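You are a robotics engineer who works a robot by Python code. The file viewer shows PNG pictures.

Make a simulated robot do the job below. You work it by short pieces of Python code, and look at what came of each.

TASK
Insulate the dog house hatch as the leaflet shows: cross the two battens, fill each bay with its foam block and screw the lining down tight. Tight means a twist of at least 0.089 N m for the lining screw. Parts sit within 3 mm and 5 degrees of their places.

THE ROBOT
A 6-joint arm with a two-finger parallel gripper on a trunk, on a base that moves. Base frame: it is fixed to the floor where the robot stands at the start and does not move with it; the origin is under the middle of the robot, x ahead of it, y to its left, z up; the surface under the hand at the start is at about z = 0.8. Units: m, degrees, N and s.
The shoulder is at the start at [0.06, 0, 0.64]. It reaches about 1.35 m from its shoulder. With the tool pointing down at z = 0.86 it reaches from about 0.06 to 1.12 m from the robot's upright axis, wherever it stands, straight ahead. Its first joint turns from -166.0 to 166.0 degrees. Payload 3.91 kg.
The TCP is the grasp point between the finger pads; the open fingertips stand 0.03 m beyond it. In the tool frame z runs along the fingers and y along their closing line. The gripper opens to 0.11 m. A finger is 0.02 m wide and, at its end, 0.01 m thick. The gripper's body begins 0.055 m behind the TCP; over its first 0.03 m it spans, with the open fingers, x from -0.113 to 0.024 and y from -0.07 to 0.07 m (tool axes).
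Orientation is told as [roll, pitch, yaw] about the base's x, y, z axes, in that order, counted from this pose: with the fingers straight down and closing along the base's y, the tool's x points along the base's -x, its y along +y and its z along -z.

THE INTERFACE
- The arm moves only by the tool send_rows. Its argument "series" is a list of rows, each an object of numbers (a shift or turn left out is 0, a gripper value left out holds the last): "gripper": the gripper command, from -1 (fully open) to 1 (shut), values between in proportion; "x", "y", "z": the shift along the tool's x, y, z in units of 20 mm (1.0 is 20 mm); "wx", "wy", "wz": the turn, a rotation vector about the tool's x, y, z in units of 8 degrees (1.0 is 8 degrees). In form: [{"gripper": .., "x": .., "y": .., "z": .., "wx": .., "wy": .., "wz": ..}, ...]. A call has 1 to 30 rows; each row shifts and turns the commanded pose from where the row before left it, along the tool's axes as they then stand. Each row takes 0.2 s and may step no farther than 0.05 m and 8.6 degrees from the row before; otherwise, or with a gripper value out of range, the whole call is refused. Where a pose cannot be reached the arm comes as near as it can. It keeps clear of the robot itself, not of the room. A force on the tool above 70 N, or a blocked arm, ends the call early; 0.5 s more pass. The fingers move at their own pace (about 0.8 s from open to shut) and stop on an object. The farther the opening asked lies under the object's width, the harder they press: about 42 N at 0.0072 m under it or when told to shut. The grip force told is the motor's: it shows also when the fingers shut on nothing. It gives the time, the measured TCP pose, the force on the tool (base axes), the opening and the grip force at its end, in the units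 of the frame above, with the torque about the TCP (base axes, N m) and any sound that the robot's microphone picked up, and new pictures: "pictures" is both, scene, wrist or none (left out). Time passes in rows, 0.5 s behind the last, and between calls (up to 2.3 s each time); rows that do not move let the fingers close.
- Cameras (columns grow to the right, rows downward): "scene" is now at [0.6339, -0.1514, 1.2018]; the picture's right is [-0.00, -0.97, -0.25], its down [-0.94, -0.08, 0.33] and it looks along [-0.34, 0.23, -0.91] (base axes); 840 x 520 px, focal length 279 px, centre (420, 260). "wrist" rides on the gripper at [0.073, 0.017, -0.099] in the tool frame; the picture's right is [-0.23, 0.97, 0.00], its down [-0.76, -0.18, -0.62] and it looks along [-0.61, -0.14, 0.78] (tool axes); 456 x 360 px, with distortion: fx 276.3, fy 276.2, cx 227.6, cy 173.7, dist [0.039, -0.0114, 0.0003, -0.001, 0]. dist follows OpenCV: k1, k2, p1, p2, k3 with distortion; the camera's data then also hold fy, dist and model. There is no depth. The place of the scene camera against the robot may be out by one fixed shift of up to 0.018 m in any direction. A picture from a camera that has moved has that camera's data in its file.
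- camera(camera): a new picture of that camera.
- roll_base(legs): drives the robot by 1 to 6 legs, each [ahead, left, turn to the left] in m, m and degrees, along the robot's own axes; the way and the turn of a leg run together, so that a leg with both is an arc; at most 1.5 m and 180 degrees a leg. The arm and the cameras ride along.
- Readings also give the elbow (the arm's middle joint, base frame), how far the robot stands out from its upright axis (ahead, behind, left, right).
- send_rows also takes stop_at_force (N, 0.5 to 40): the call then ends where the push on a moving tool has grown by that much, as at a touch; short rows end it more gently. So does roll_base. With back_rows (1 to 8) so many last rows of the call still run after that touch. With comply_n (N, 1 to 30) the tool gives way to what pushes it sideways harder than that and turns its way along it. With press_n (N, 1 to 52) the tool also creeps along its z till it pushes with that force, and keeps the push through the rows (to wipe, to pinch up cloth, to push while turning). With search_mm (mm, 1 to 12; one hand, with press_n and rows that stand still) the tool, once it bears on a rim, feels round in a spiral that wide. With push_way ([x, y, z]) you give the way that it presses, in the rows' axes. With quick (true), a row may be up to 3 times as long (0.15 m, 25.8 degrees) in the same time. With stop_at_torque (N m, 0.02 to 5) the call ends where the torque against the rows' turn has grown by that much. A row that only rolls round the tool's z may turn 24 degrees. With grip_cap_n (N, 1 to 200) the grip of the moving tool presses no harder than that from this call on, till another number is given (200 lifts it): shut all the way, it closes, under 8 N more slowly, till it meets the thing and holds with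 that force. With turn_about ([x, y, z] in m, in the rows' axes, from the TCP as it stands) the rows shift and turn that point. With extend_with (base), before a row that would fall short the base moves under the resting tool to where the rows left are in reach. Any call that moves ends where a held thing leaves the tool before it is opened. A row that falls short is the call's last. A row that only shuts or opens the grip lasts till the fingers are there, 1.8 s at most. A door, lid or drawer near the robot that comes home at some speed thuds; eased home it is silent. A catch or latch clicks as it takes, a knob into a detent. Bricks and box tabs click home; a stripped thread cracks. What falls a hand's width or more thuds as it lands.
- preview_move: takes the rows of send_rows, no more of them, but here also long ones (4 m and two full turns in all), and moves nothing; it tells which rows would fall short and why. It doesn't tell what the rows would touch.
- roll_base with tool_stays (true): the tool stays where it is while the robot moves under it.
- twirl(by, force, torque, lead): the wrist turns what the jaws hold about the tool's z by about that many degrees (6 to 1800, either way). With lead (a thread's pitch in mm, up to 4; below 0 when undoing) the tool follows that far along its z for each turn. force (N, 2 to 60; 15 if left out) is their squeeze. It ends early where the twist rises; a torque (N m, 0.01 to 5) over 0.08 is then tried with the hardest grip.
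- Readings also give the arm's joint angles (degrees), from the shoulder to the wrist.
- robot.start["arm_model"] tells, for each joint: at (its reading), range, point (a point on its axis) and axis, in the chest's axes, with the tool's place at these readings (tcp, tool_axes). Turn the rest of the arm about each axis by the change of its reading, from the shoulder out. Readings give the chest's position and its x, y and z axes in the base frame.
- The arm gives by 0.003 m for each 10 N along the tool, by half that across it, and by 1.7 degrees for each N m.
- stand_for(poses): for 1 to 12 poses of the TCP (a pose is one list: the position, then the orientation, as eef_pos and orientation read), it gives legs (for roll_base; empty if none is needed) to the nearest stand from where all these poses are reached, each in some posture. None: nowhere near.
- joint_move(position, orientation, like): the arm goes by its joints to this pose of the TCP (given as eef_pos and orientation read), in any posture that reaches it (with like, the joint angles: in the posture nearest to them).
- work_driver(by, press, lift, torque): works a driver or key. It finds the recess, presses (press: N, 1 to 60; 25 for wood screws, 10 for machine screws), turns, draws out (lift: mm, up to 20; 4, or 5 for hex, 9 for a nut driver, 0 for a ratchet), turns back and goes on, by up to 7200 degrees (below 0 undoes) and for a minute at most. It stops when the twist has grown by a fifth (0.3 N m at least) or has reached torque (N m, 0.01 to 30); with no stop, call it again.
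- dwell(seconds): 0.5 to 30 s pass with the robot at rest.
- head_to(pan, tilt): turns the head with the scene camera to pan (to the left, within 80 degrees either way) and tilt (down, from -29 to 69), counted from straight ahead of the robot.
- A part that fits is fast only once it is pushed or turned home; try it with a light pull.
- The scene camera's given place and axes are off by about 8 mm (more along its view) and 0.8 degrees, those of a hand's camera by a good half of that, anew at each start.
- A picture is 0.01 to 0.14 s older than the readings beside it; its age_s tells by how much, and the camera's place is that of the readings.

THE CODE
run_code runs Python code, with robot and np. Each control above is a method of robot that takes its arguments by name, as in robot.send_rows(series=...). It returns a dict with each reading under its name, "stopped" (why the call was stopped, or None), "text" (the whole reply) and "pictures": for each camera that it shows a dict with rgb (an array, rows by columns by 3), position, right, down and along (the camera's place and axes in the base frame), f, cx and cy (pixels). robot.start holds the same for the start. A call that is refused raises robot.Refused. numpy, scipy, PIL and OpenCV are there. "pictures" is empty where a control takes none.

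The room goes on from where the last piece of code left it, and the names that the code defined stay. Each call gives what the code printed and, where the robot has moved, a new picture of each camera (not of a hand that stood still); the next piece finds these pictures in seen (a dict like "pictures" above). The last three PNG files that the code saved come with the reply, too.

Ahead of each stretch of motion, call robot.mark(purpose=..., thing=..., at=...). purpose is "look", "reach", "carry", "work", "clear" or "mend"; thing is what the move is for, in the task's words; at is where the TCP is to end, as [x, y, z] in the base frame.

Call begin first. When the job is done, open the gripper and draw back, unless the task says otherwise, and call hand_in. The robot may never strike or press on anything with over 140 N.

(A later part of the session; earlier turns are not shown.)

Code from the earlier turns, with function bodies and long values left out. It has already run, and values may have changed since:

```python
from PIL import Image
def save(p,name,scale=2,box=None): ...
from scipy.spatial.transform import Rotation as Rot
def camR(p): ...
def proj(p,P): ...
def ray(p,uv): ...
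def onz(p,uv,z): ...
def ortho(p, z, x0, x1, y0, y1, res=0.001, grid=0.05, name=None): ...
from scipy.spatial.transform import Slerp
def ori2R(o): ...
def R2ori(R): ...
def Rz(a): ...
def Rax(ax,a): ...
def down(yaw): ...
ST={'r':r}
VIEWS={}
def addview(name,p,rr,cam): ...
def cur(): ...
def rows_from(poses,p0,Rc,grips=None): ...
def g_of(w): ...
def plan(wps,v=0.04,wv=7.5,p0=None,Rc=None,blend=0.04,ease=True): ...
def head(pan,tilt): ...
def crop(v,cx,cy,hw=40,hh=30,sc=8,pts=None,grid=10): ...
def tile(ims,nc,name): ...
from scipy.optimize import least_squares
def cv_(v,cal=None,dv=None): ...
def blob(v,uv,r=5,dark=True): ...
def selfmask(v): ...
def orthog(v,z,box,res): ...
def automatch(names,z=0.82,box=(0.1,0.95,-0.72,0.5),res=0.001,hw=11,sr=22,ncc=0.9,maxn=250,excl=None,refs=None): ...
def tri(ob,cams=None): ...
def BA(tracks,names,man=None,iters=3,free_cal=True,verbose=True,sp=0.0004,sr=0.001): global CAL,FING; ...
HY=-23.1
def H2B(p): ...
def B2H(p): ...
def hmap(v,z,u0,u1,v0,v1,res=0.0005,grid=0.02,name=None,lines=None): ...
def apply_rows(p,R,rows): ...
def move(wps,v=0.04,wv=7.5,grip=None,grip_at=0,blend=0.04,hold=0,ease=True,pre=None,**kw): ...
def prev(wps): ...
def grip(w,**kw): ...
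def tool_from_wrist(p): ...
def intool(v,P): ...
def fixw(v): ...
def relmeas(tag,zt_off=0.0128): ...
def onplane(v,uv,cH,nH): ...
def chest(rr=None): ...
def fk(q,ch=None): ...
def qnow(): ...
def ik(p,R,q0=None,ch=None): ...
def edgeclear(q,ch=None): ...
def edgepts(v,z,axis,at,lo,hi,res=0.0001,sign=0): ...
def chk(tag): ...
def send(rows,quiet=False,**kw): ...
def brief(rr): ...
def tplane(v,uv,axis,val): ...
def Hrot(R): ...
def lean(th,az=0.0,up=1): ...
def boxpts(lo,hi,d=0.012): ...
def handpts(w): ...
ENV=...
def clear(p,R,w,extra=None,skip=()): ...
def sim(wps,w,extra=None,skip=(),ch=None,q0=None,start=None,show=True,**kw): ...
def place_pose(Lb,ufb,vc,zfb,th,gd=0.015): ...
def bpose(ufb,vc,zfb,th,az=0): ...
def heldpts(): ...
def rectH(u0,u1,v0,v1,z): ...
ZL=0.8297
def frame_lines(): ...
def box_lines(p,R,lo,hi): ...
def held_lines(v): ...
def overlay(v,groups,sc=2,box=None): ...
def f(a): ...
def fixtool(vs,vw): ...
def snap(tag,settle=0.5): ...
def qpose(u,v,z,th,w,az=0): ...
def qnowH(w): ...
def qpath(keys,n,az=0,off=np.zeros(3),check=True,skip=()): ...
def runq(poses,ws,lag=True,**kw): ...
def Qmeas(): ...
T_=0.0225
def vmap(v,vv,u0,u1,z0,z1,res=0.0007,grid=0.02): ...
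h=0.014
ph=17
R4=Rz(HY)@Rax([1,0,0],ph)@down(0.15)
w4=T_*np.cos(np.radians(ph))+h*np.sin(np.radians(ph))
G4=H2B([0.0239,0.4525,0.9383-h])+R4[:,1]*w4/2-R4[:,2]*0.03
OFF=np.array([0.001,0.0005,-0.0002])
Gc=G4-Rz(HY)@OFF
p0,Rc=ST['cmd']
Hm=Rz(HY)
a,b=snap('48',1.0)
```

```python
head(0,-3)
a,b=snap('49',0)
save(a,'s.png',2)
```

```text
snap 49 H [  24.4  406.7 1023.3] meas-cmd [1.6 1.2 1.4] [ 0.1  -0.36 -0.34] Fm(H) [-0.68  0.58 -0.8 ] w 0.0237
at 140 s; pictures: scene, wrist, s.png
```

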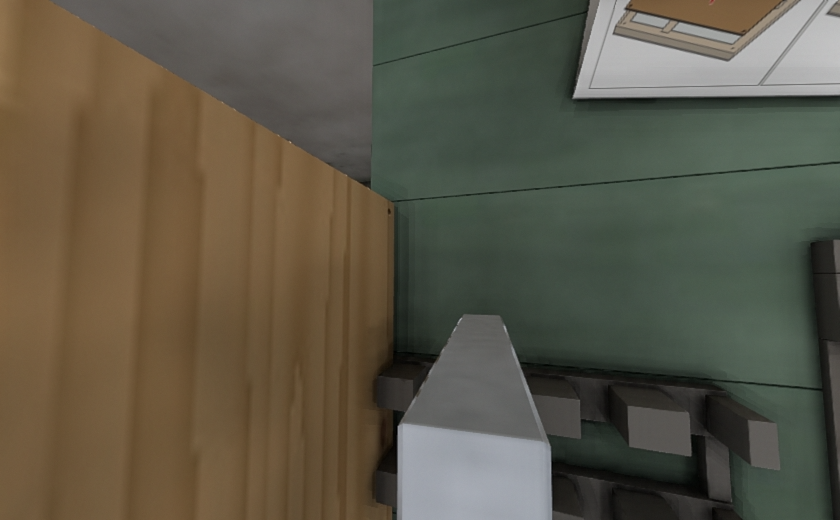

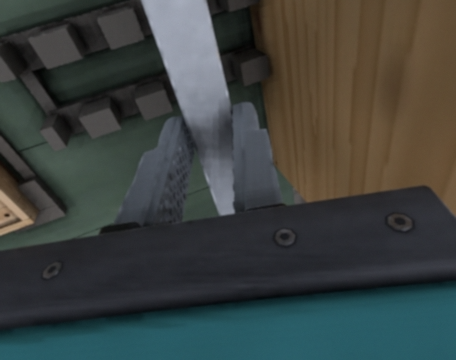

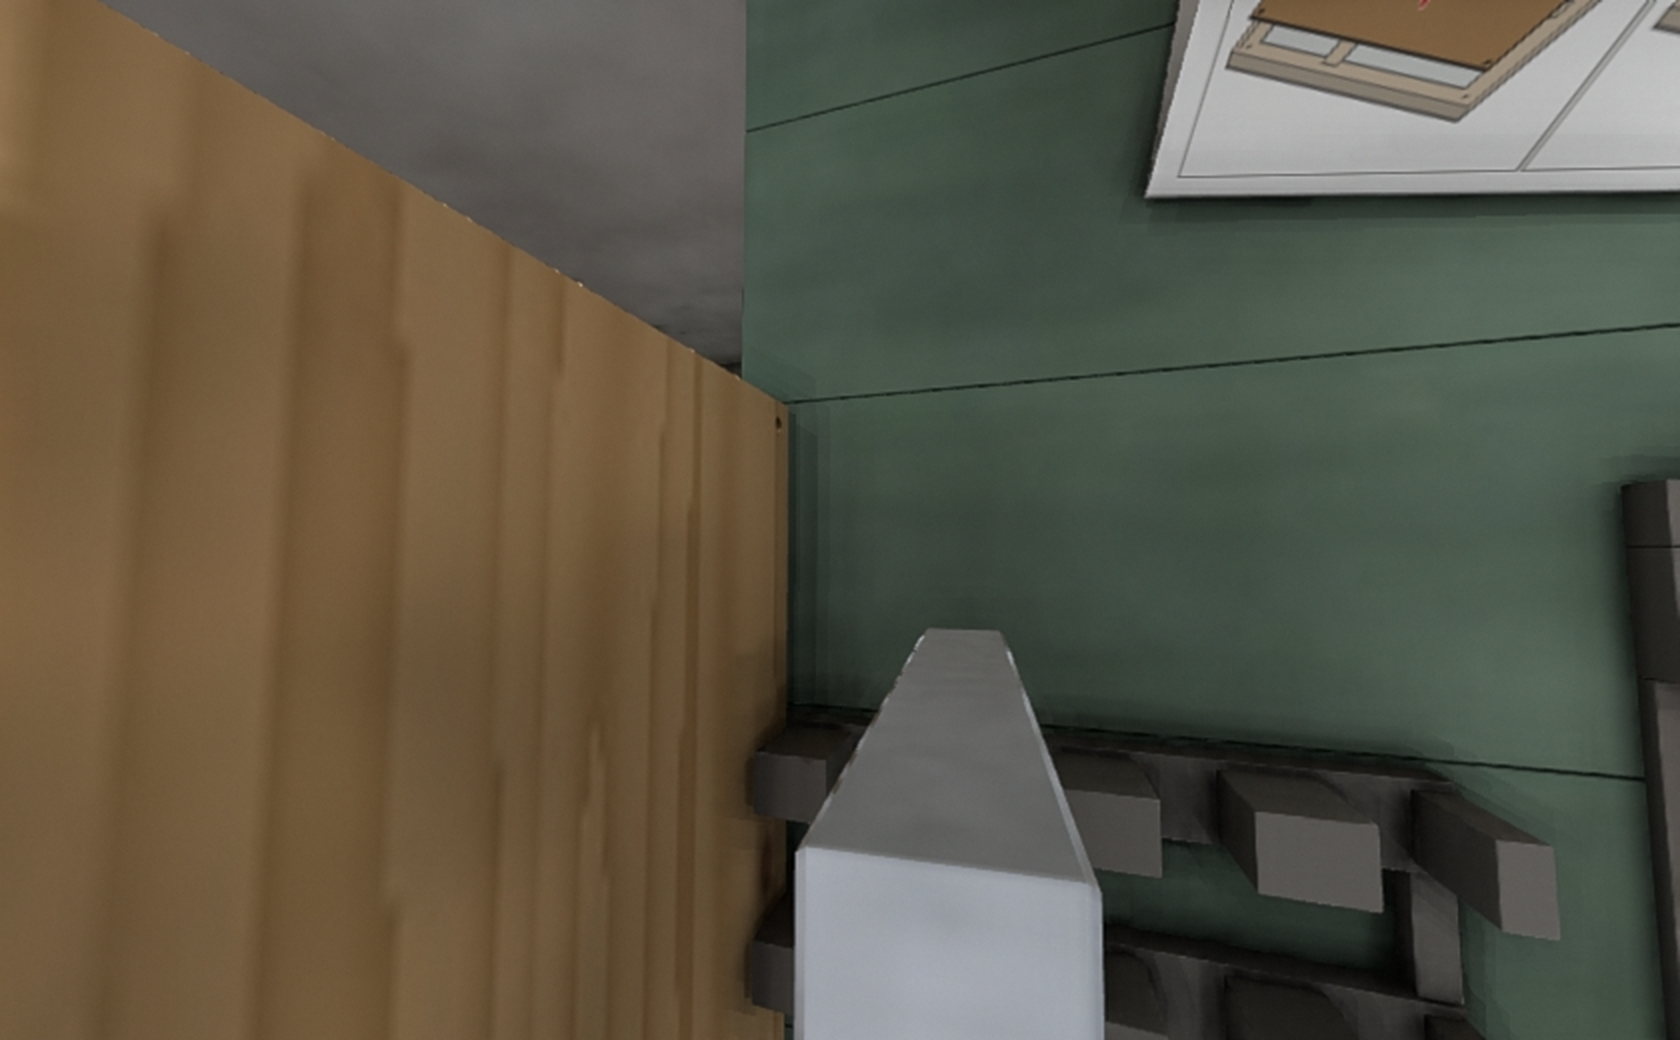

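```python
BL=dict(L=0.125,W=0.200)
def blockT(x): return np.array(x[:3]),Rax([1,0,0],x[3])
def fitblock(v,obs,x0,prior_sd=(0.001,0.003,0.003,10)):
    V=VIEWS[v]; c=cv_(v); hh=T_/2-0.001
    C=np.array([[-BL['W']/2,hh,0],[-BL['W']/2,-hh,0],[-BL['W']/2,hh,BL['L']],[-BL['W']/2,-hh,BL['L']]])
    def f(x):
        t,R=blockT(x); P=V['tp']+(t+C@R.T)@V['tR'].T
        return np.r_[np.concatenate([proj(c,P[i])[0]-o for i,o in enumerate(obs) if o is not None]),(x-np.array(x0))/prior_sd]
    o=least_squares(f,x0,x_scale=[.001,.001,.001,1]); print(o.x*[1000,1000,1000,1],o.fun.round(1)); return o.x
XB=fitblock('S49',[(402,423),(545.5,440.7),(462.5,314),(499.5,315)],[0,0,0.021,12])
def heldpts():
    t,R=blockT(XB); return t+boxpts([-BL['W']/2,-T_/2,0],[BL['W']/2,T_/2,BL['L']])@R.T
def held_lines(v):
    V=VIEWS[v]; t,R=blockT(XB); return box_lines(V['tp']+V['tR']@t,V['tR']@R,[-BL['W']/2,-T_/2,0],[BL['W']/2,T_/2,BL['L']])
def bpose(ufb,vc,zfb,thb):
    t,Rb=blockT(XB); R=lean(thb)@Rb.T; e=t+Rb@np.array([0,-T_/2,BL['L']]); return H2B([ufb,vc,zfb])-R@e,R
del ENV['F4']
thb=33
p0,Rc=ST['cmd']; Pp,Rp=bpose(0.0072-0.002-T_*np.sin(np.radians(thb)),-0.068,0.838,thb)
sl=Slerp([0,1],Rot.from_matrix([Rc,Rp]))
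W=[(H2B([0.01,0.27,1.03]),sl(0.15).as_matrix()),(H2B([-0.10,0.02,0.975]),sl(0.88).as_matrix()),(Pp+[0,0,0.012],Rp),(Pp,Rp)]
sim(W+[(Pp-[0,0,0.032],Rp)],0.024,heldpts(),[('held','rack')]); print(B2H(Pp),np.degrees(np.arcsin(-Rp[2,2])), clear(Pp-[0,0,0.032],Rp,0.024)[:5])
```

```text
[ 0.1147  1.4064 20.4962 12.4824] [ 0.3 -0.2 -0.3  0.5  0.5 -0.8 -0.5 -0.6  0.1  0.5 -0.2  0. ]
rows 19 max joint step 6.1 q end [ 76.   3. 121.  92.  49. -28.] min|q5| 49.0 edge 0.195 [((1.2, 4.58), ('held', 'ledR')), ((1.3, 4.58), ('held', 'short')), ((2.5, 5.0), ('held', 'long')), ((6.3, 5.0), ('held', 'table')), ((23.0, 4.58), ('held', 'rimR'))]
[-0.1254 -0.0681  0.9214] 20.517639521615603 [(29.0, 'finger', 'rimN'), (31.8, 'finger', 'ledN'), (43.4, 'palm', 'table'), (44.5, 'palm', 'jig'), (48.6, 'head', 'jig')]
at 140 s; pictures: none, as the robot has not moved
```

```python
thb=29
Pp,Rp=bpose(0.0072-0.002-T_*np.sin(np.radians(thb)),-0.068,0.838,thb)
sl=Slerp([0,1],Rot.from_matrix([Rc,Rp]))
OFF=np.array([0.0005,0.0005,0.001]); Pc=Pp-Rz(HY)@OFF
W=[(H2B([0.01,0.27,1.03]),sl(0.15).as_matrix()),(H2B([-0.10,0.02,0.975]),sl(0.88).as_matrix()),(Pc+[0,0,0.012],Rp),(Pc,Rp)]
print(clear(Pp-[0,0,0.032],Rp,0.024)[:4])
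move(W)
a,b=snap('50')
Image.fromarray(overlay('S50',[(frame_lines(),(255,0,0)),(held_lines('S50'),(0,200,0))],3,(300,180,840,520))).save('s.png')
```

```text
[(19.8, 'finger', 'rimN'), (24.2, 'finger', 'ledN'), (29.7, 'palm', 'table'), (38.1, 'palm', 'jig')]
t 144.5 F [0.1, -0.4, 0.0] T [0.0, 0.0, 0.0] w 0.0237 ff 15.3 q [77.0, 2.1, 0.0, 120.8, 95.0, 51.8, -29.5]
   rows 18 H [-128.6  -69.4  911.3] err mm(H) [ 1.6 -0.8 -0.6] deg(H) [ 0.2  -0.02 -0.  ] F(H) [ 0.2 -0.3  0. ]
snap 50 H [-129.6  -68.7  911.2] meas-cmd [ 0.5 -0.1 -0.7] [ 0.2  -0.02 -0.  ] Fm(H) [-0.22  0.08 -0.35] w 0.0237
at 145 s; pictures: scene, wrist, s.png
```

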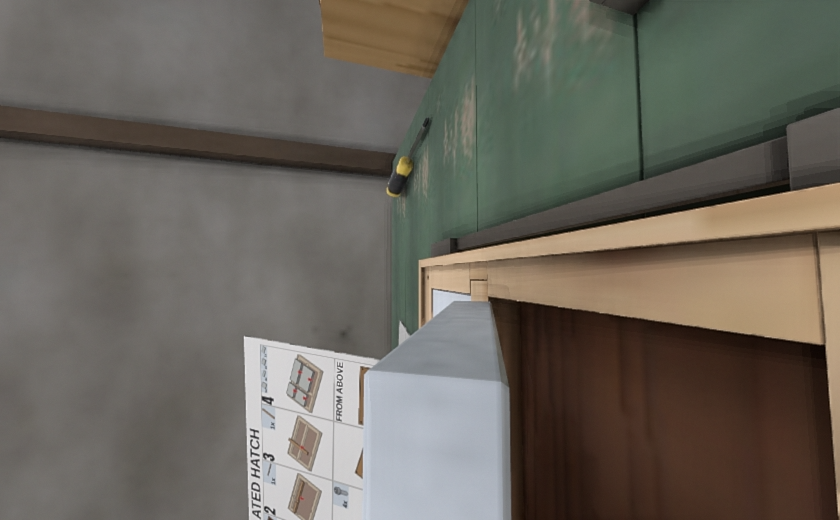

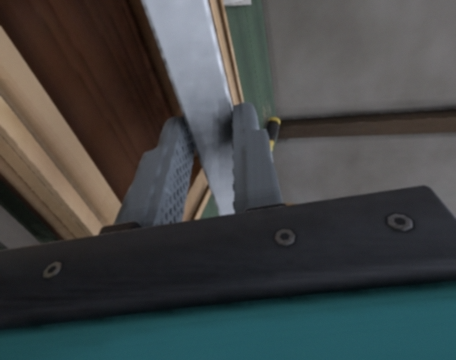

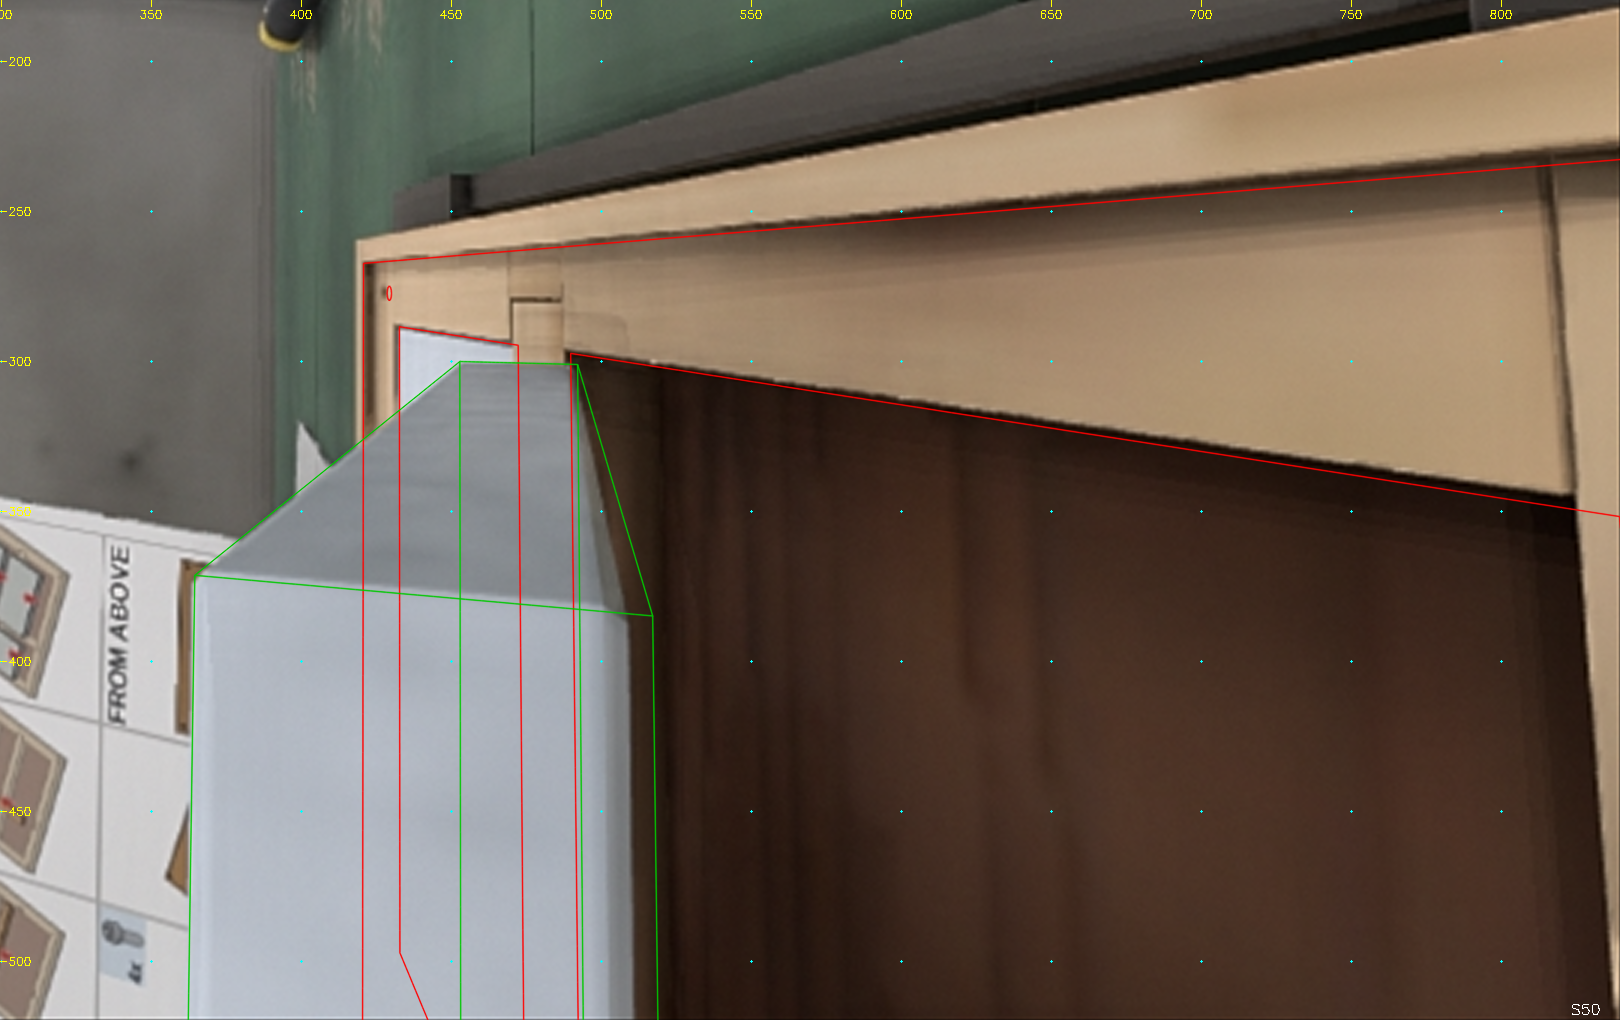

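```python
V=VIEWS['S50']
XB2=fitblock('S50',[(368.5,370.3),(503,381),(453,300.7),(490,301.5)],XB,(0.001,0.003,0.0005,5))
t,R=blockT(XB2); C=np.array([[-0.1,T_/2,0.125],[-0.1,-T_/2,0.125],[0.1,-T_/2,0.125],[-0.1,-T_/2,0]])
print('block',B2H(V['tp']+(t+C@R.T)@V['tR'].T)*1000)
print('bay',B2H(onz(cv_('S50'),[[488,296],[650,320.3],[824,345],[838,515]],ZL))*1000)
```

```text
[ 0.077   1.9807 21.2492 12.5735] [-0.7 -0.5  0.7  0.8  0.7 -0.8 -0.7 -0.7 -0.   0.2  1.5  0. ]
block [[   6.0495 -168.4011  855.7844]
 [  -4.8839 -168.3324  836.1196]
 [  -4.8839   31.6663  836.8177]
 [-114.1335 -168.5445  896.8607]]
bay [[   9.8152 -169.8574  829.7   ]
 [ -86.2197 -169.7853  829.7   ]
 [-117.8034 -170.0319  829.7   ]
 [-118.0266 -138.6776  829.7   ]]
at 145 s; pictures: none, as the robot has not moved
```

```python
p0,Rc=ST['cmd']
move([(p0+Rz(HY)@[-0.0003,-0.0001,-0.030],Rc)],v=0.008,stop_at_force=3)
a,b=snap('51',0); print(Qmeas())
```

```text
t 146.8 F [-1.0, 0.4, 1.4] T [0.03, -0.09, 0.08] w 0.0225 ff 14.7 q [77.0, 3.6, 0.0, 122.7, 97.7, 52.3, -34.0]
   rows 5 H [-130.1  -68.   881.8] err mm(H) [ 0.4  0.7 -0.1] deg(H) [-0.1  -0.22  0.2 ] F(H) [-1.1 -0.   1.4]
snap 51 H [-130.5  -68.   881.7] meas-cmd [-0.1  0.7 -0.3] [-0.1  -0.22  0.2 ] Fm(H) [-1.08 -0.02  1.4 ] w 0.0225
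[-105.   -68.   862.2]
at 147 s; pictures: scene, wrist
```

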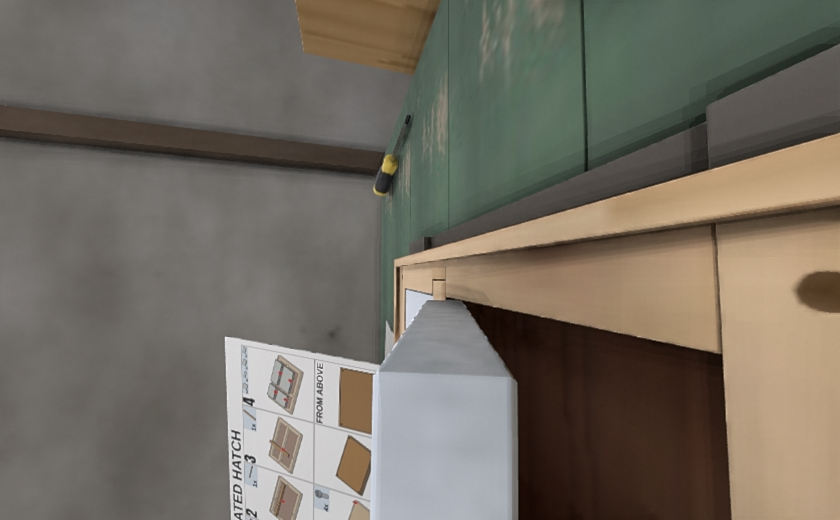

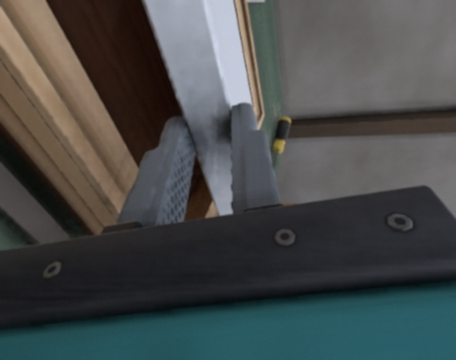

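```python
V=VIEWS['S51']
tile([crop('S51',445,300,40,30,10),crop('S51',380,372,25,30,10),crop('S51',510,376,25,30,10)],3,'s.png')
XB2=fitblock('S51',[(379,371.5),(511,375),(427,300.3),(463,300.8)],[0,0,0.0225,2],(0.001,0.003,0.002,10))
t,R=blockT(XB2)
print('block',B2H(V['tp']+(t+C@R.T)@V['tR'].T)*1000)
print('bay',B2H(onz(cv_('S51'),[[446,298],[600,328.5],[722,352.5],[731,515]],ZL))*1000)
```

```text
[ 0.1159  0.0868 23.1922  4.7108] [-0.1 -0.5  0.1  0.5  0.8 -0.1 -0.9 -0.2  0.1  0.   0.3  0.3]
block [[  12.8356 -167.4848  841.1018]
 [   4.7686 -167.5496  820.0978]
 [   4.0704   32.4489  819.7487]
 [-111.9201 -167.8787  864.9158]]
bay [[   9.2317 -168.8992  829.7   ]
 [ -94.9853 -170.143   829.7   ]
 [-117.7756 -170.4419  829.7   ]
 [-117.9072 -144.6074  829.7   ]]
at 147 s; pictures: none, as the robot has not moved
```

```python
XB=XB2
tile([crop('S51',445,305,45,35,10),overlay('S51',[(frame_lines(),(255,0,0)),(held_lines('S51'),(0,200,0))],10,(400,270,490,340)),crop('S50',475,305,45,35,10),crop('W51',215,50,45,50,7)],2,'s.png')
```

```text
at 147 s; pictures: s.png
```

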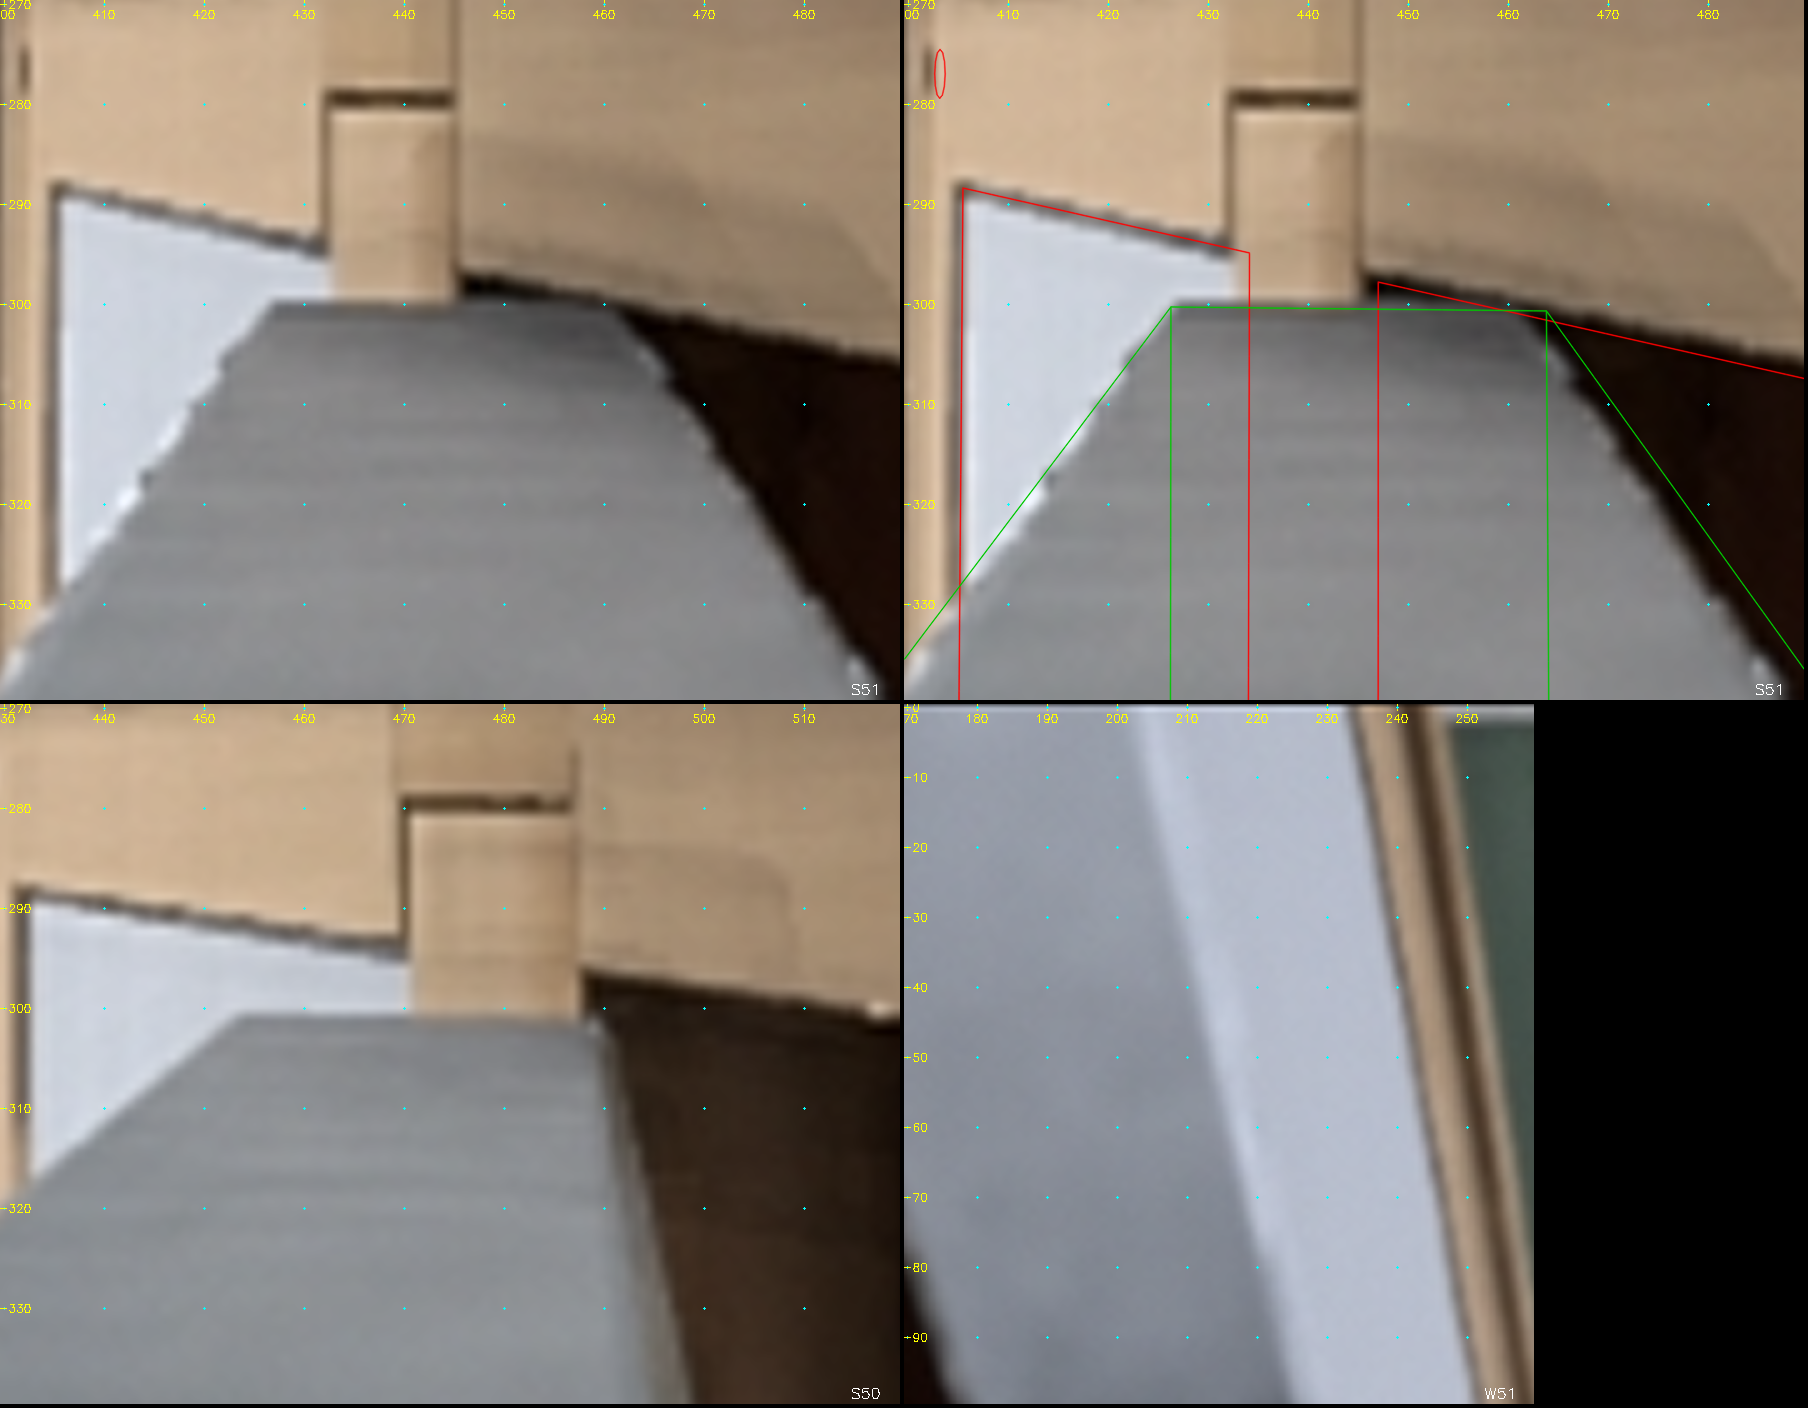

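```python
robot.mark(purpose="mend",thing="foam block 4",at=bpose(-0.0052,-0.068,0.8075,24)[0].round(4).tolist())
OFF=np.array([0.0,0.0007,-0.0003]); p0,Rc=ST['cmd']
Pe,Re=bpose(-0.0052,-0.0681,0.8078,24)
W=[(p0+Rz(HY)@[-0.0075,-0.0003,0.0005],Rc),(Pe-Rz(HY)@OFF,Re)]
print(clear(Pe,Re,0.0225)[:3])
move(W,v=0.004,wv=1.0,blend=0.002,stop_at_force=4)
a,b=snap('52',0); print(Qmeas())
Image.fromarray(overlay('S52',[(frame_lines(),(255,0,0)),(held_lines('S52'),(0,200,0))],6,(350,260,560,400))).save('s.png')
```

```text
[(15.5, 'finger', 'rimN'), (17.3, 'finger', 'ledN'), (29.3, 'palm', 'table')]
t 148.4 F [-0.9, 0.0, -0.2] T [0.01, 0.03, 0.0] w 0.0225 ff 14.4 q [77.3, 3.2, 0.0, 122.7, 94.4, 50.9, -31.7]
   rows 6 H [-135.8  -68.5  876.9] err mm(H) [0.9 0.4 0.1] deg(H) [-0.1  -0.29  0.  ] F(H) [-0.8 -0.4 -0.2]
snap 52 H [-136.7  -68.1  876.7] meas-cmd [ 0.1  0.8 -0.1] [-0.1  -0.29  0.  ] Fm(H) [-0.83 -0.35 -0.2 ] w 0.0225
[-112.   -68.2  856.1]
at 148 s; pictures: scene, wrist, s.png
```

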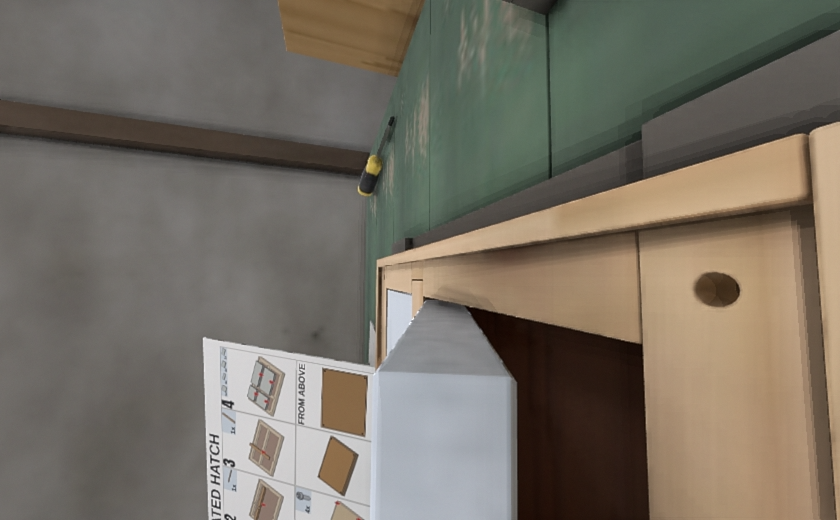

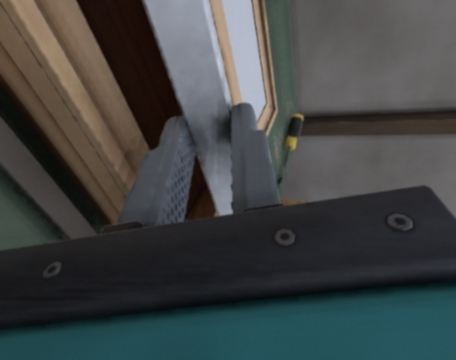

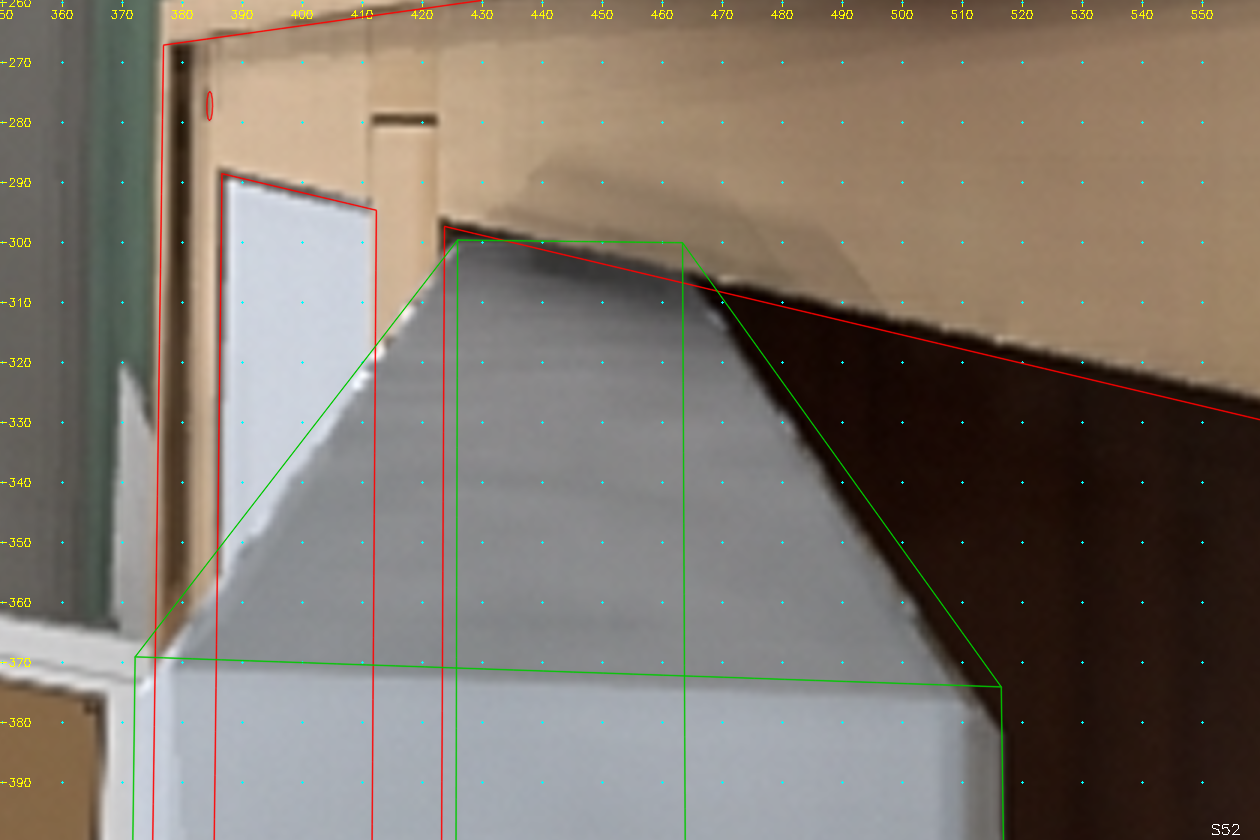

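```python
OFF=np.array([0.0,0.0007,-0.0004])
k0=qnowH(0.0225)+OFF; th0=np.degrees(np.arcsin(-ST['cmd'][1][2,2])); print(k0,th0)
robot.mark(purpose="work",thing="foam block 4",at=qpose(-0.1165,-0.068,0.842,40,0.046)[0].round(4).tolist())
poses,ws=qpath([(k0[0],k0[1],k0[2],th0,0.0235),(-0.1175,-0.068,0.8465,31,0.036),(-0.1305,-0.068,0.8438,40,0.046)],[3,3],off=OFF)
runq(poses,ws)
a,b=snap('53',0); print(Qmeas())
```

```text
[-0.1121 -0.0682  0.8559] 19.289168768340996
clear [(3.2, ('finger', 'rimN')), (6.4, ('finger', 'ledN'))]
t 150.0 F [1.0, 0.3, 0.4] T [0.01, -0.02, 0.02] w 0.0459 ff 0.1 q [74.5, 1.9, 0.0, 116.2, 61.1, 44.2, -1.6]
snap 53 H [-138.2  -68.2  881.3] meas-cmd [0.5 0.5 0.2] [ 0.2 -0.5  0.1] Fm(H) [0.8  0.67 0.4 ] w 0.0459
[-129.8  -68.   844.3]
at 150 s; pictures: scene, wrist
```

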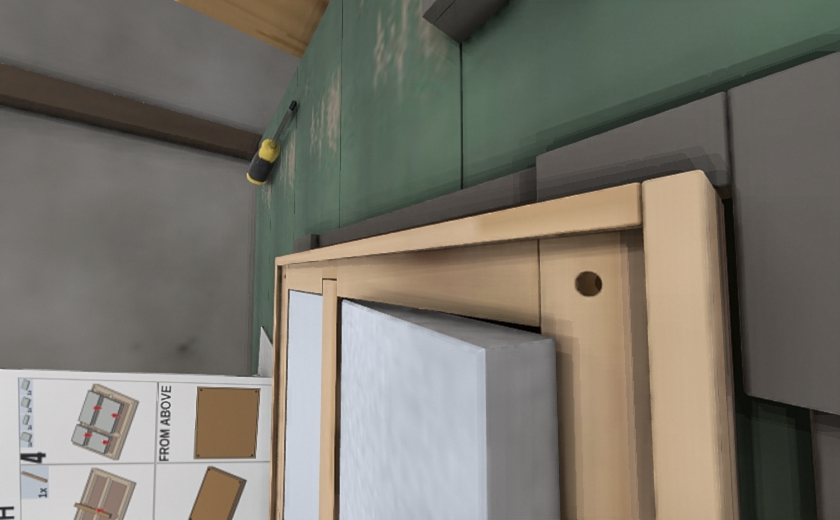

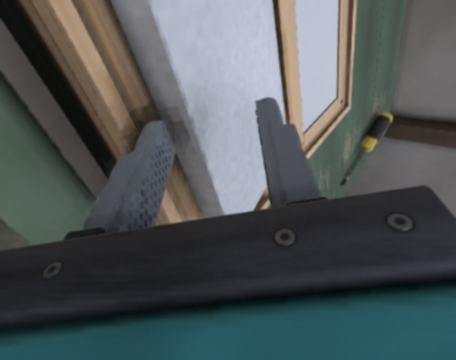

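```python
OFF=np.array([0.0003,0.0005,0.0])
k0=qnowH(0.046)+OFF
poses,ws=qpath([(k0[0],k0[1],k0[2],40,0.046),(-0.1145,-0.068,0.8415,40,0.046)],[4],off=OFF)
runq(poses,ws,stop_at_force=5)
a,b=snap('54',0); print(Qmeas()); save(a,'s.png',1)
k0=qnowH(0.046)+OFF
poses,ws=qpath([(k0[0],k0[1],k0[2],40,0.046),(-0.123,-0.068,0.847,42,0.046),(-0.121,-0.068,0.865,50,0.046),(-0.099,-0.068,0.862,60,0.046)],[1,2,2],off=OFF)
runq(poses,ws)
a,b=snap('55',0); print(Qmeas())
```

```text
clear [(4.1, ('finger', 'ledN')), (5.5, ('finger', 'rimN'))]
t 151.3 F [-0.1, 0.5, 0.1] T [-0.01, -0.03, -0.04] w 0.0459 ff 0.0 q [73.3, 2.8, 0.0, 115.4, 61.2, 43.3, -1.1]
snap 54 H [-123.1  -67.8  878.9] meas-cmd [-0.2  0.7  0.5] [ 0.2 -0.5  0.1] Fm(H) [-0.29  0.42  0.1 ] w 0.0459
[-114.8  -67.7  841.9]
clear [(9.9, ('finger', 'ledN')), (10.3, ('finger', 'rimN'))]
t 152.9 F [-0.6, -0.4, -0.6] T [-0.03, -0.01, -0.03] w 0.0459 ff 0.1 q [67.4, 5.6, 0.0, 104.5, 27.1, 50.8, 31.2]
snap 55 H [-94.9 -67.  900. ] meas-cmd [-0.6  1.5  0.5] [0.  0.1 0. ] Fm(H) [-0.39 -0.6  -0.6 ] w 0.0459
[-100.1  -67.   862.4]
at 153 s; pictures: scene, wrist, s.png
```

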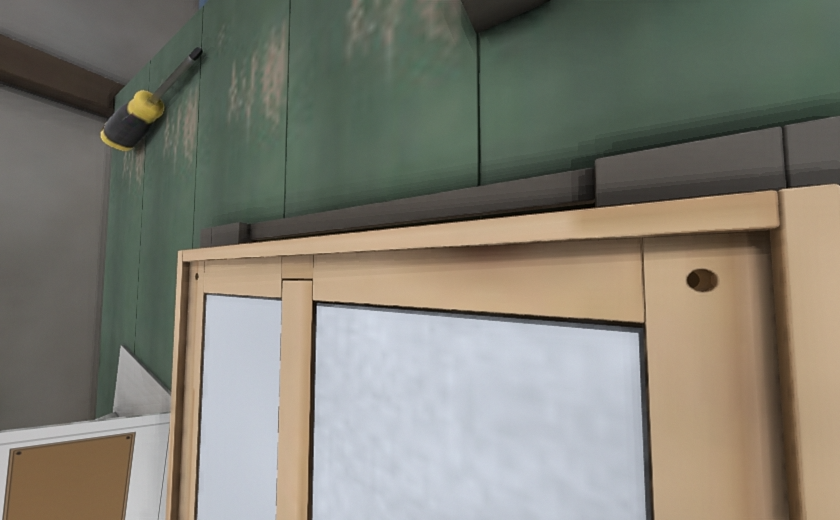

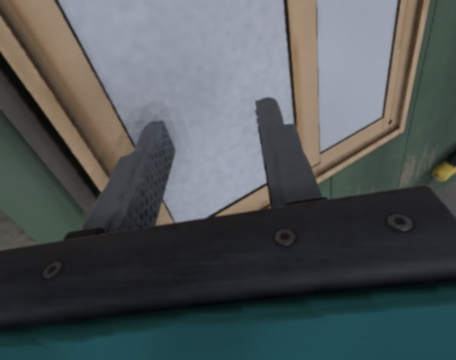

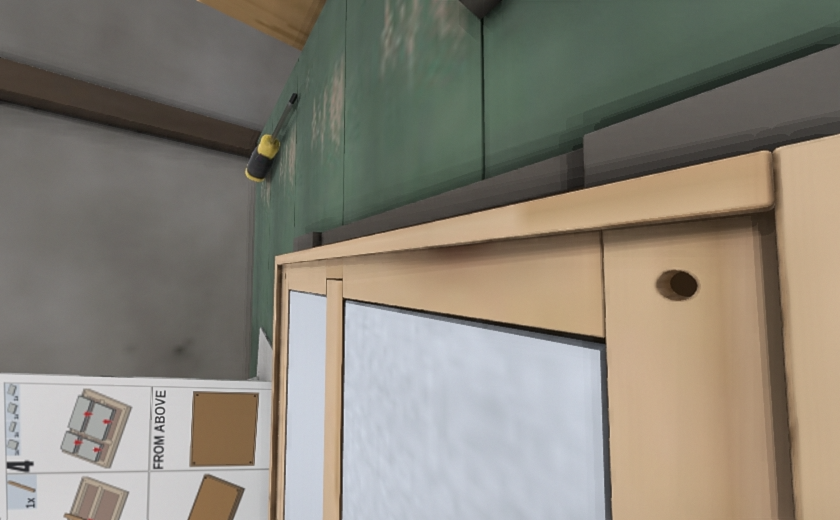

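```python
ENV['bay4']=([-0.1195,-0.169,0.8],[0.0077,0.033,0.829])
p0,Rc=ST['cmd']; Rd=down(HY); sl=Slerp([0,1],Rot.from_matrix([Rc,Rd]))
W=[(H2B([-0.06,0.10,1.03]),sl(0.35).as_matrix()),(H2B([0.015,0.40,1.16]),Rd),(H2B([0.024,0.516,1.155]),Rd)]
sim(W,0.04,blend=0.06)
robot.mark(purpose="reach",thing="lining",at=H2B([0.024,0.516,1.092]).round(4).tolist())
move(W,grip=0.04,blend=0.06,grip_cap_n=200)
head(0,20)
a,b=snap('56',0)
tile([hmap('S56',1.095,-0.2,0.24,0.48,0.55,0.0004,0.01),hmap('W56',1.095,-0.2,0.24,0.48,0.55,0.0004,0.01)],2,'t.png')
```

```text
rows 18 max joint step 3.9 q end [ 11.  11.  69.  -0. 101.  11.] min|q5| 52.0 edge 0.292 []
t 156.9 F [0.5, 0.0, 0.0] T [-0.01, 0.01, 0.0] w 0.04 ff 0.0 q [11.2, 10.2, 0.0, 69.0, -0.3, 100.3, 11.2]
   rows 18 H [  23.9  513.7 1154.3] err mm(H) [-0.1 -2.3 -0.7] deg(H) [-0.2 -0.2 -0.1] F(H) [0.5 0.2 0. ]
snap 56 H [  24.4  515.2 1154.2] meas-cmd [ 0.4 -0.8 -0.8] [-0.17 -0.23 -0.07] Fm(H) [-0.09 -0.04 -0.1 ] w 0.04
at 158 s; pictures: scene, wrist, t.png
```

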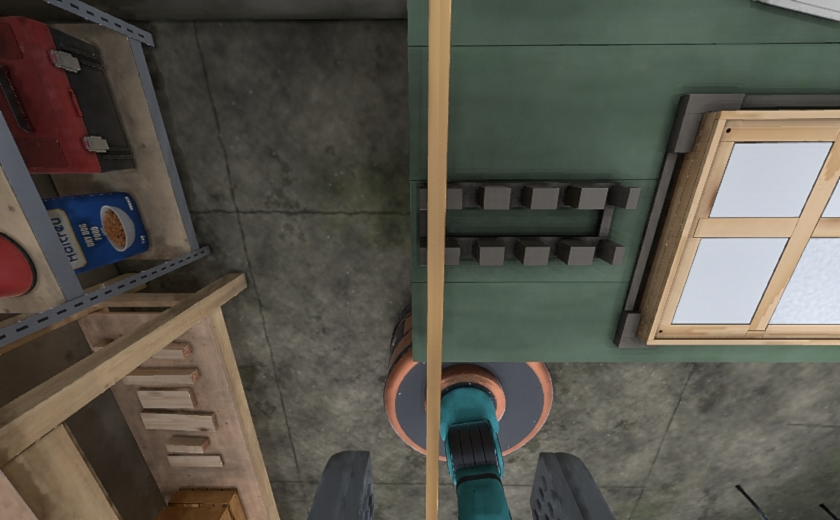

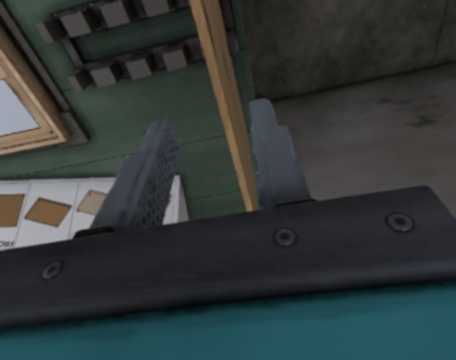

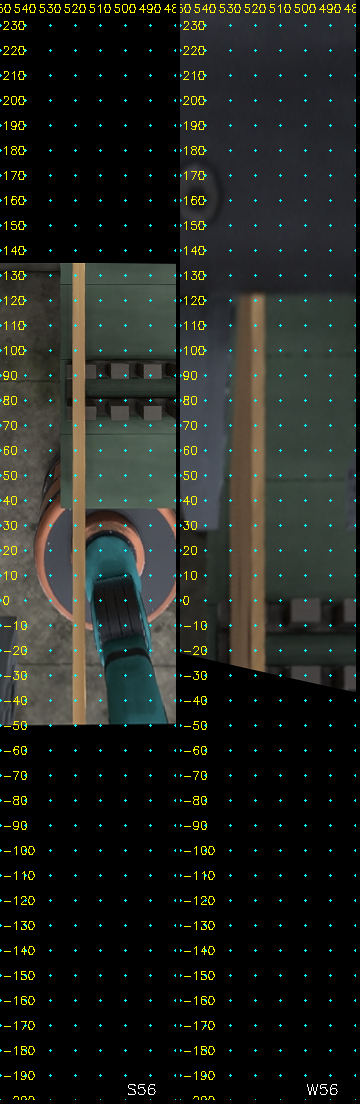

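```python
RL=Rz(HY)@Rax([1,0,0],-1.7)@down(0.1); GL=H2B([0.0243,0.5184,1.090]); OFF=np.array([0.0003,-0.0006,-0.0008])
move([(GL-Rz(HY)@OFF-RL[:,2]*0.04,RL),(GL-Rz(HY)@OFF,RL)],v=0.025,grip=0.026,blend=0.01)
rr=send([{'gripper':1.0}])
a,b=snap('57',0)
TL=0.005
c=intool('S57',H2B([0.0245,0.5186,1.095])); print(c*1000)
BL=dict(L=0.281,W=0.381); T_=TL; XB=np.array([c[0],0,c[2],0])
for k in('lining','lining2','lining3'): ENV.pop(k)
thb=11
p0,Rc=ST['cmd']; Pp,Rp=bpose(0.135,0.0003,0.846,thb)
sl=Slerp([0,1],Rot.from_matrix([Rc,Rp]))
W=[(p0-Rc[:,2]*0.06,Rc),(H2B([-0.05,0.42,1.16]),sl(0.15).as_matrix()),(H2B([-0.13,0.2,1.10]),sl(0.55).as_matrix()),(H2B([-0.15,0.02,0.96]),sl(0.93).as_matrix()),(Pp,Rp)]
sim(W,0.005,heldpts(),[],v=0.035,wv=5); print(B2H(Pp))
for t_ in (8,9,10,11): print(t_,clear(*bpose(0.1395,0,0.8297,t_),0.005)[:3])
```

```text
t 159.4 F [0.1, -0.2, 0.8] T [-0.02, -0.01, 0.01] w 0.0263 ff 0.0 q [10.5, 9.0, 0.0, 77.2, -1.6, 93.7, 11.9]
   rows 4 H [  24.4  519.4 1091. ] err mm(H) [0.4 0.4 0.2] deg(H) [ 0.2 -0.1 -0.2] F(H) [ 0.2 -0.1  0.8]
t 160.0 F [-0.3, -1.2, 0.0] T [-0.06, 0.09, 0.04] w 0.0048 ff 42.1 q [10.5, 9.0, 0.0, 77.3, -1.6, 93.7, 11.9]
   > mean force: [0.0, -0.22, -0.42]
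snap 57 H [  24.3  518.4 1090.4] meas-cmd [ 0.3 -0.6 -0.4] [ 0.05  0.04 -0.13] Fm(H) [ 0.09 -0.2  -0.42] w 0.0048
[-0.2213  0.0223 -4.5779]
rows 27 max joint step 6.9 q end [ 73.  -2. 129. 106.  53. -39.] min|q5| 52.0 edge 0.191 [((-16.7, 0.31), ('held', 'rack')), ((10.0, 5.0), ('held', 'rimL')), ((10.0, 5.0), ('held', 'rimR')), ((11.7, 5.0), ('held', 'rimF')), ((16.3, 5.0), ('held', 'ledF')), ((16.3, 5.0), ('held', 'ledL')), ((16.3, 5.0), ('held', 'ledR'))]
[-0.1359  0.0005  0.9012]
8 [(9.3, 'palm', 'table'), (18.4, 'finger', 'rimN'), (19.2, 'head', 'table')]
9 [(15.2, 'palm', 'table'), (23.3, 'finger', 'rimN'), (25.1, 'head', 'table')]
10 [(21.1, 'palm', 'table'), (28.1, 'finger', 'rimN'), (30.9, 'head', 'table')]
11 [(27.0, 'palm', 'table'), (32.9, 'finger', 'rimN'), (33.8, 'palm', 'jig')]
at 160 s; pictures: scene, wrist
```

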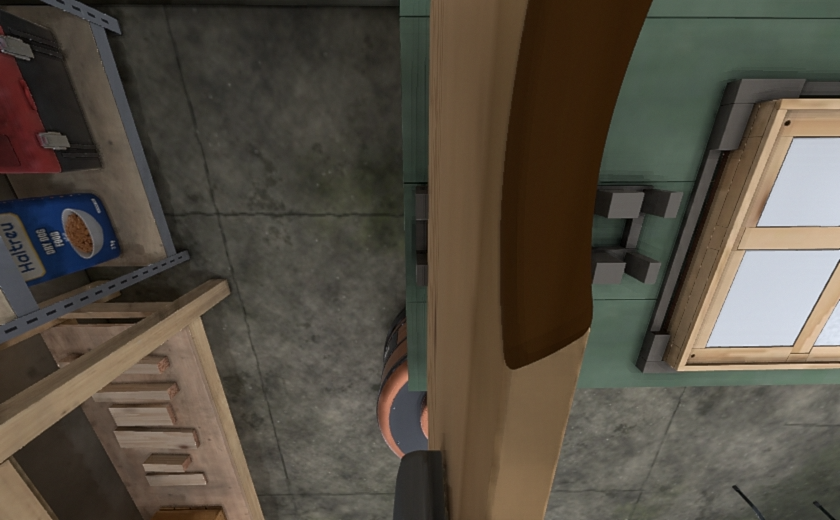

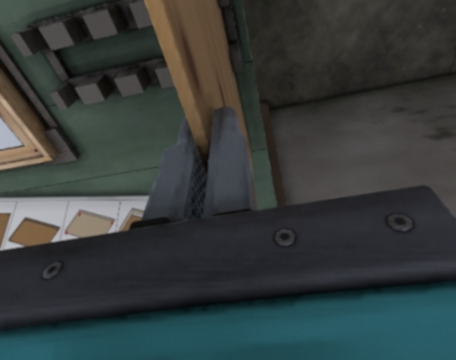

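```python
thb=10
p0,Rc=ST['cmd']; Pp,Rp=bpose(0.134,0.0003,0.848,thb)
sl=Slerp([0,1],Rot.from_matrix([Rc,Rp]))
W=[(p0-Rc[:,2]*0.08,Rc),(H2B([-0.05,0.42,1.175]),sl(0.15).as_matrix()),(H2B([-0.13,0.2,1.10]),sl(0.55).as_matrix()),(H2B([-0.15,0.02,0.96]),sl(0.93).as_matrix()),(Pp,Rp)]
poses,par=plan(W,0.035,5,p0,Rc,0.03)
print([(round(t,2),clear(p,R,0.005,heldpts())[0]) for (p,R),t in zip(poses,par)][:12])
robot.mark(purpose="carry",thing="lining",at=bpose(0.1395,0.0003,0.8297,thb)[0].round(4).tolist())
move(W,v=0.035,wv=5,blend=0.03)
head(18,-22)
a,b=snap('58',0)
Image.fromarray(overlay('S58',[(frame_lines(),(255,0,0)),(held_lines('S58'),(0,200,0))],3,(380,100,840,520))).save('s.png')
Image.fromarray(overlay('W58',[(frame_lines(),(255,0,0)),(held_lines('W58'),(0,200,0))],4,(100,0,340,240))).save('w.png')
```

```text
[(np.float64(0.24), (-16.2, 'held', 'rack')), (np.float64(0.68), (18.6, 'held', 'rack')), (np.float64(1.08), (40.8, 'held', 'rack')), (np.float64(1.35), (44.3, 'held', 'rack')), (np.float64(1.63), (45.7, 'held', 'rack')), (np.float64(1.91), (47.9, 'held', 'rack')), (np.float64(2.07), (45.9, 'held', 'rack')), (np.float64(2.18), (40.5, 'held', 'rack')), (np.float64(2.29), (35.8, 'held', 'rack')), (np.float64(2.4), (31.2, 'held', 'rack')), (np.float64(2.51), (27.4, 'held', 'rack')), (np.float64(2.62), (24.2, 'held', 'rack'))]
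t 166.0 F [-0.4, -0.8, -3.0] T [0.14, 0.34, 0.0] w 0.0048 ff 42.1 q [73.6, -1.9, 0.0, 129.5, 107.2, 53.2, -39.6]
   rows 27 H [-138.3   -0.3  897.6] err mm(H) [-0.5 -0.8 -0.9] deg(H) [ 0.3  0.4 -0.3] F(H) [-0.1 -0.9 -3. ]
snap 58 H [-139.4   -0.7  897.5] meas-cmd [-1.6 -1.2 -0.9] [-0.1 -0.1 -0.3] Fm(H) [-0.37  0.6  -2.2 ] w 0.0048
at 167 s; pictures: scene, wrist, s.png, w.png
```

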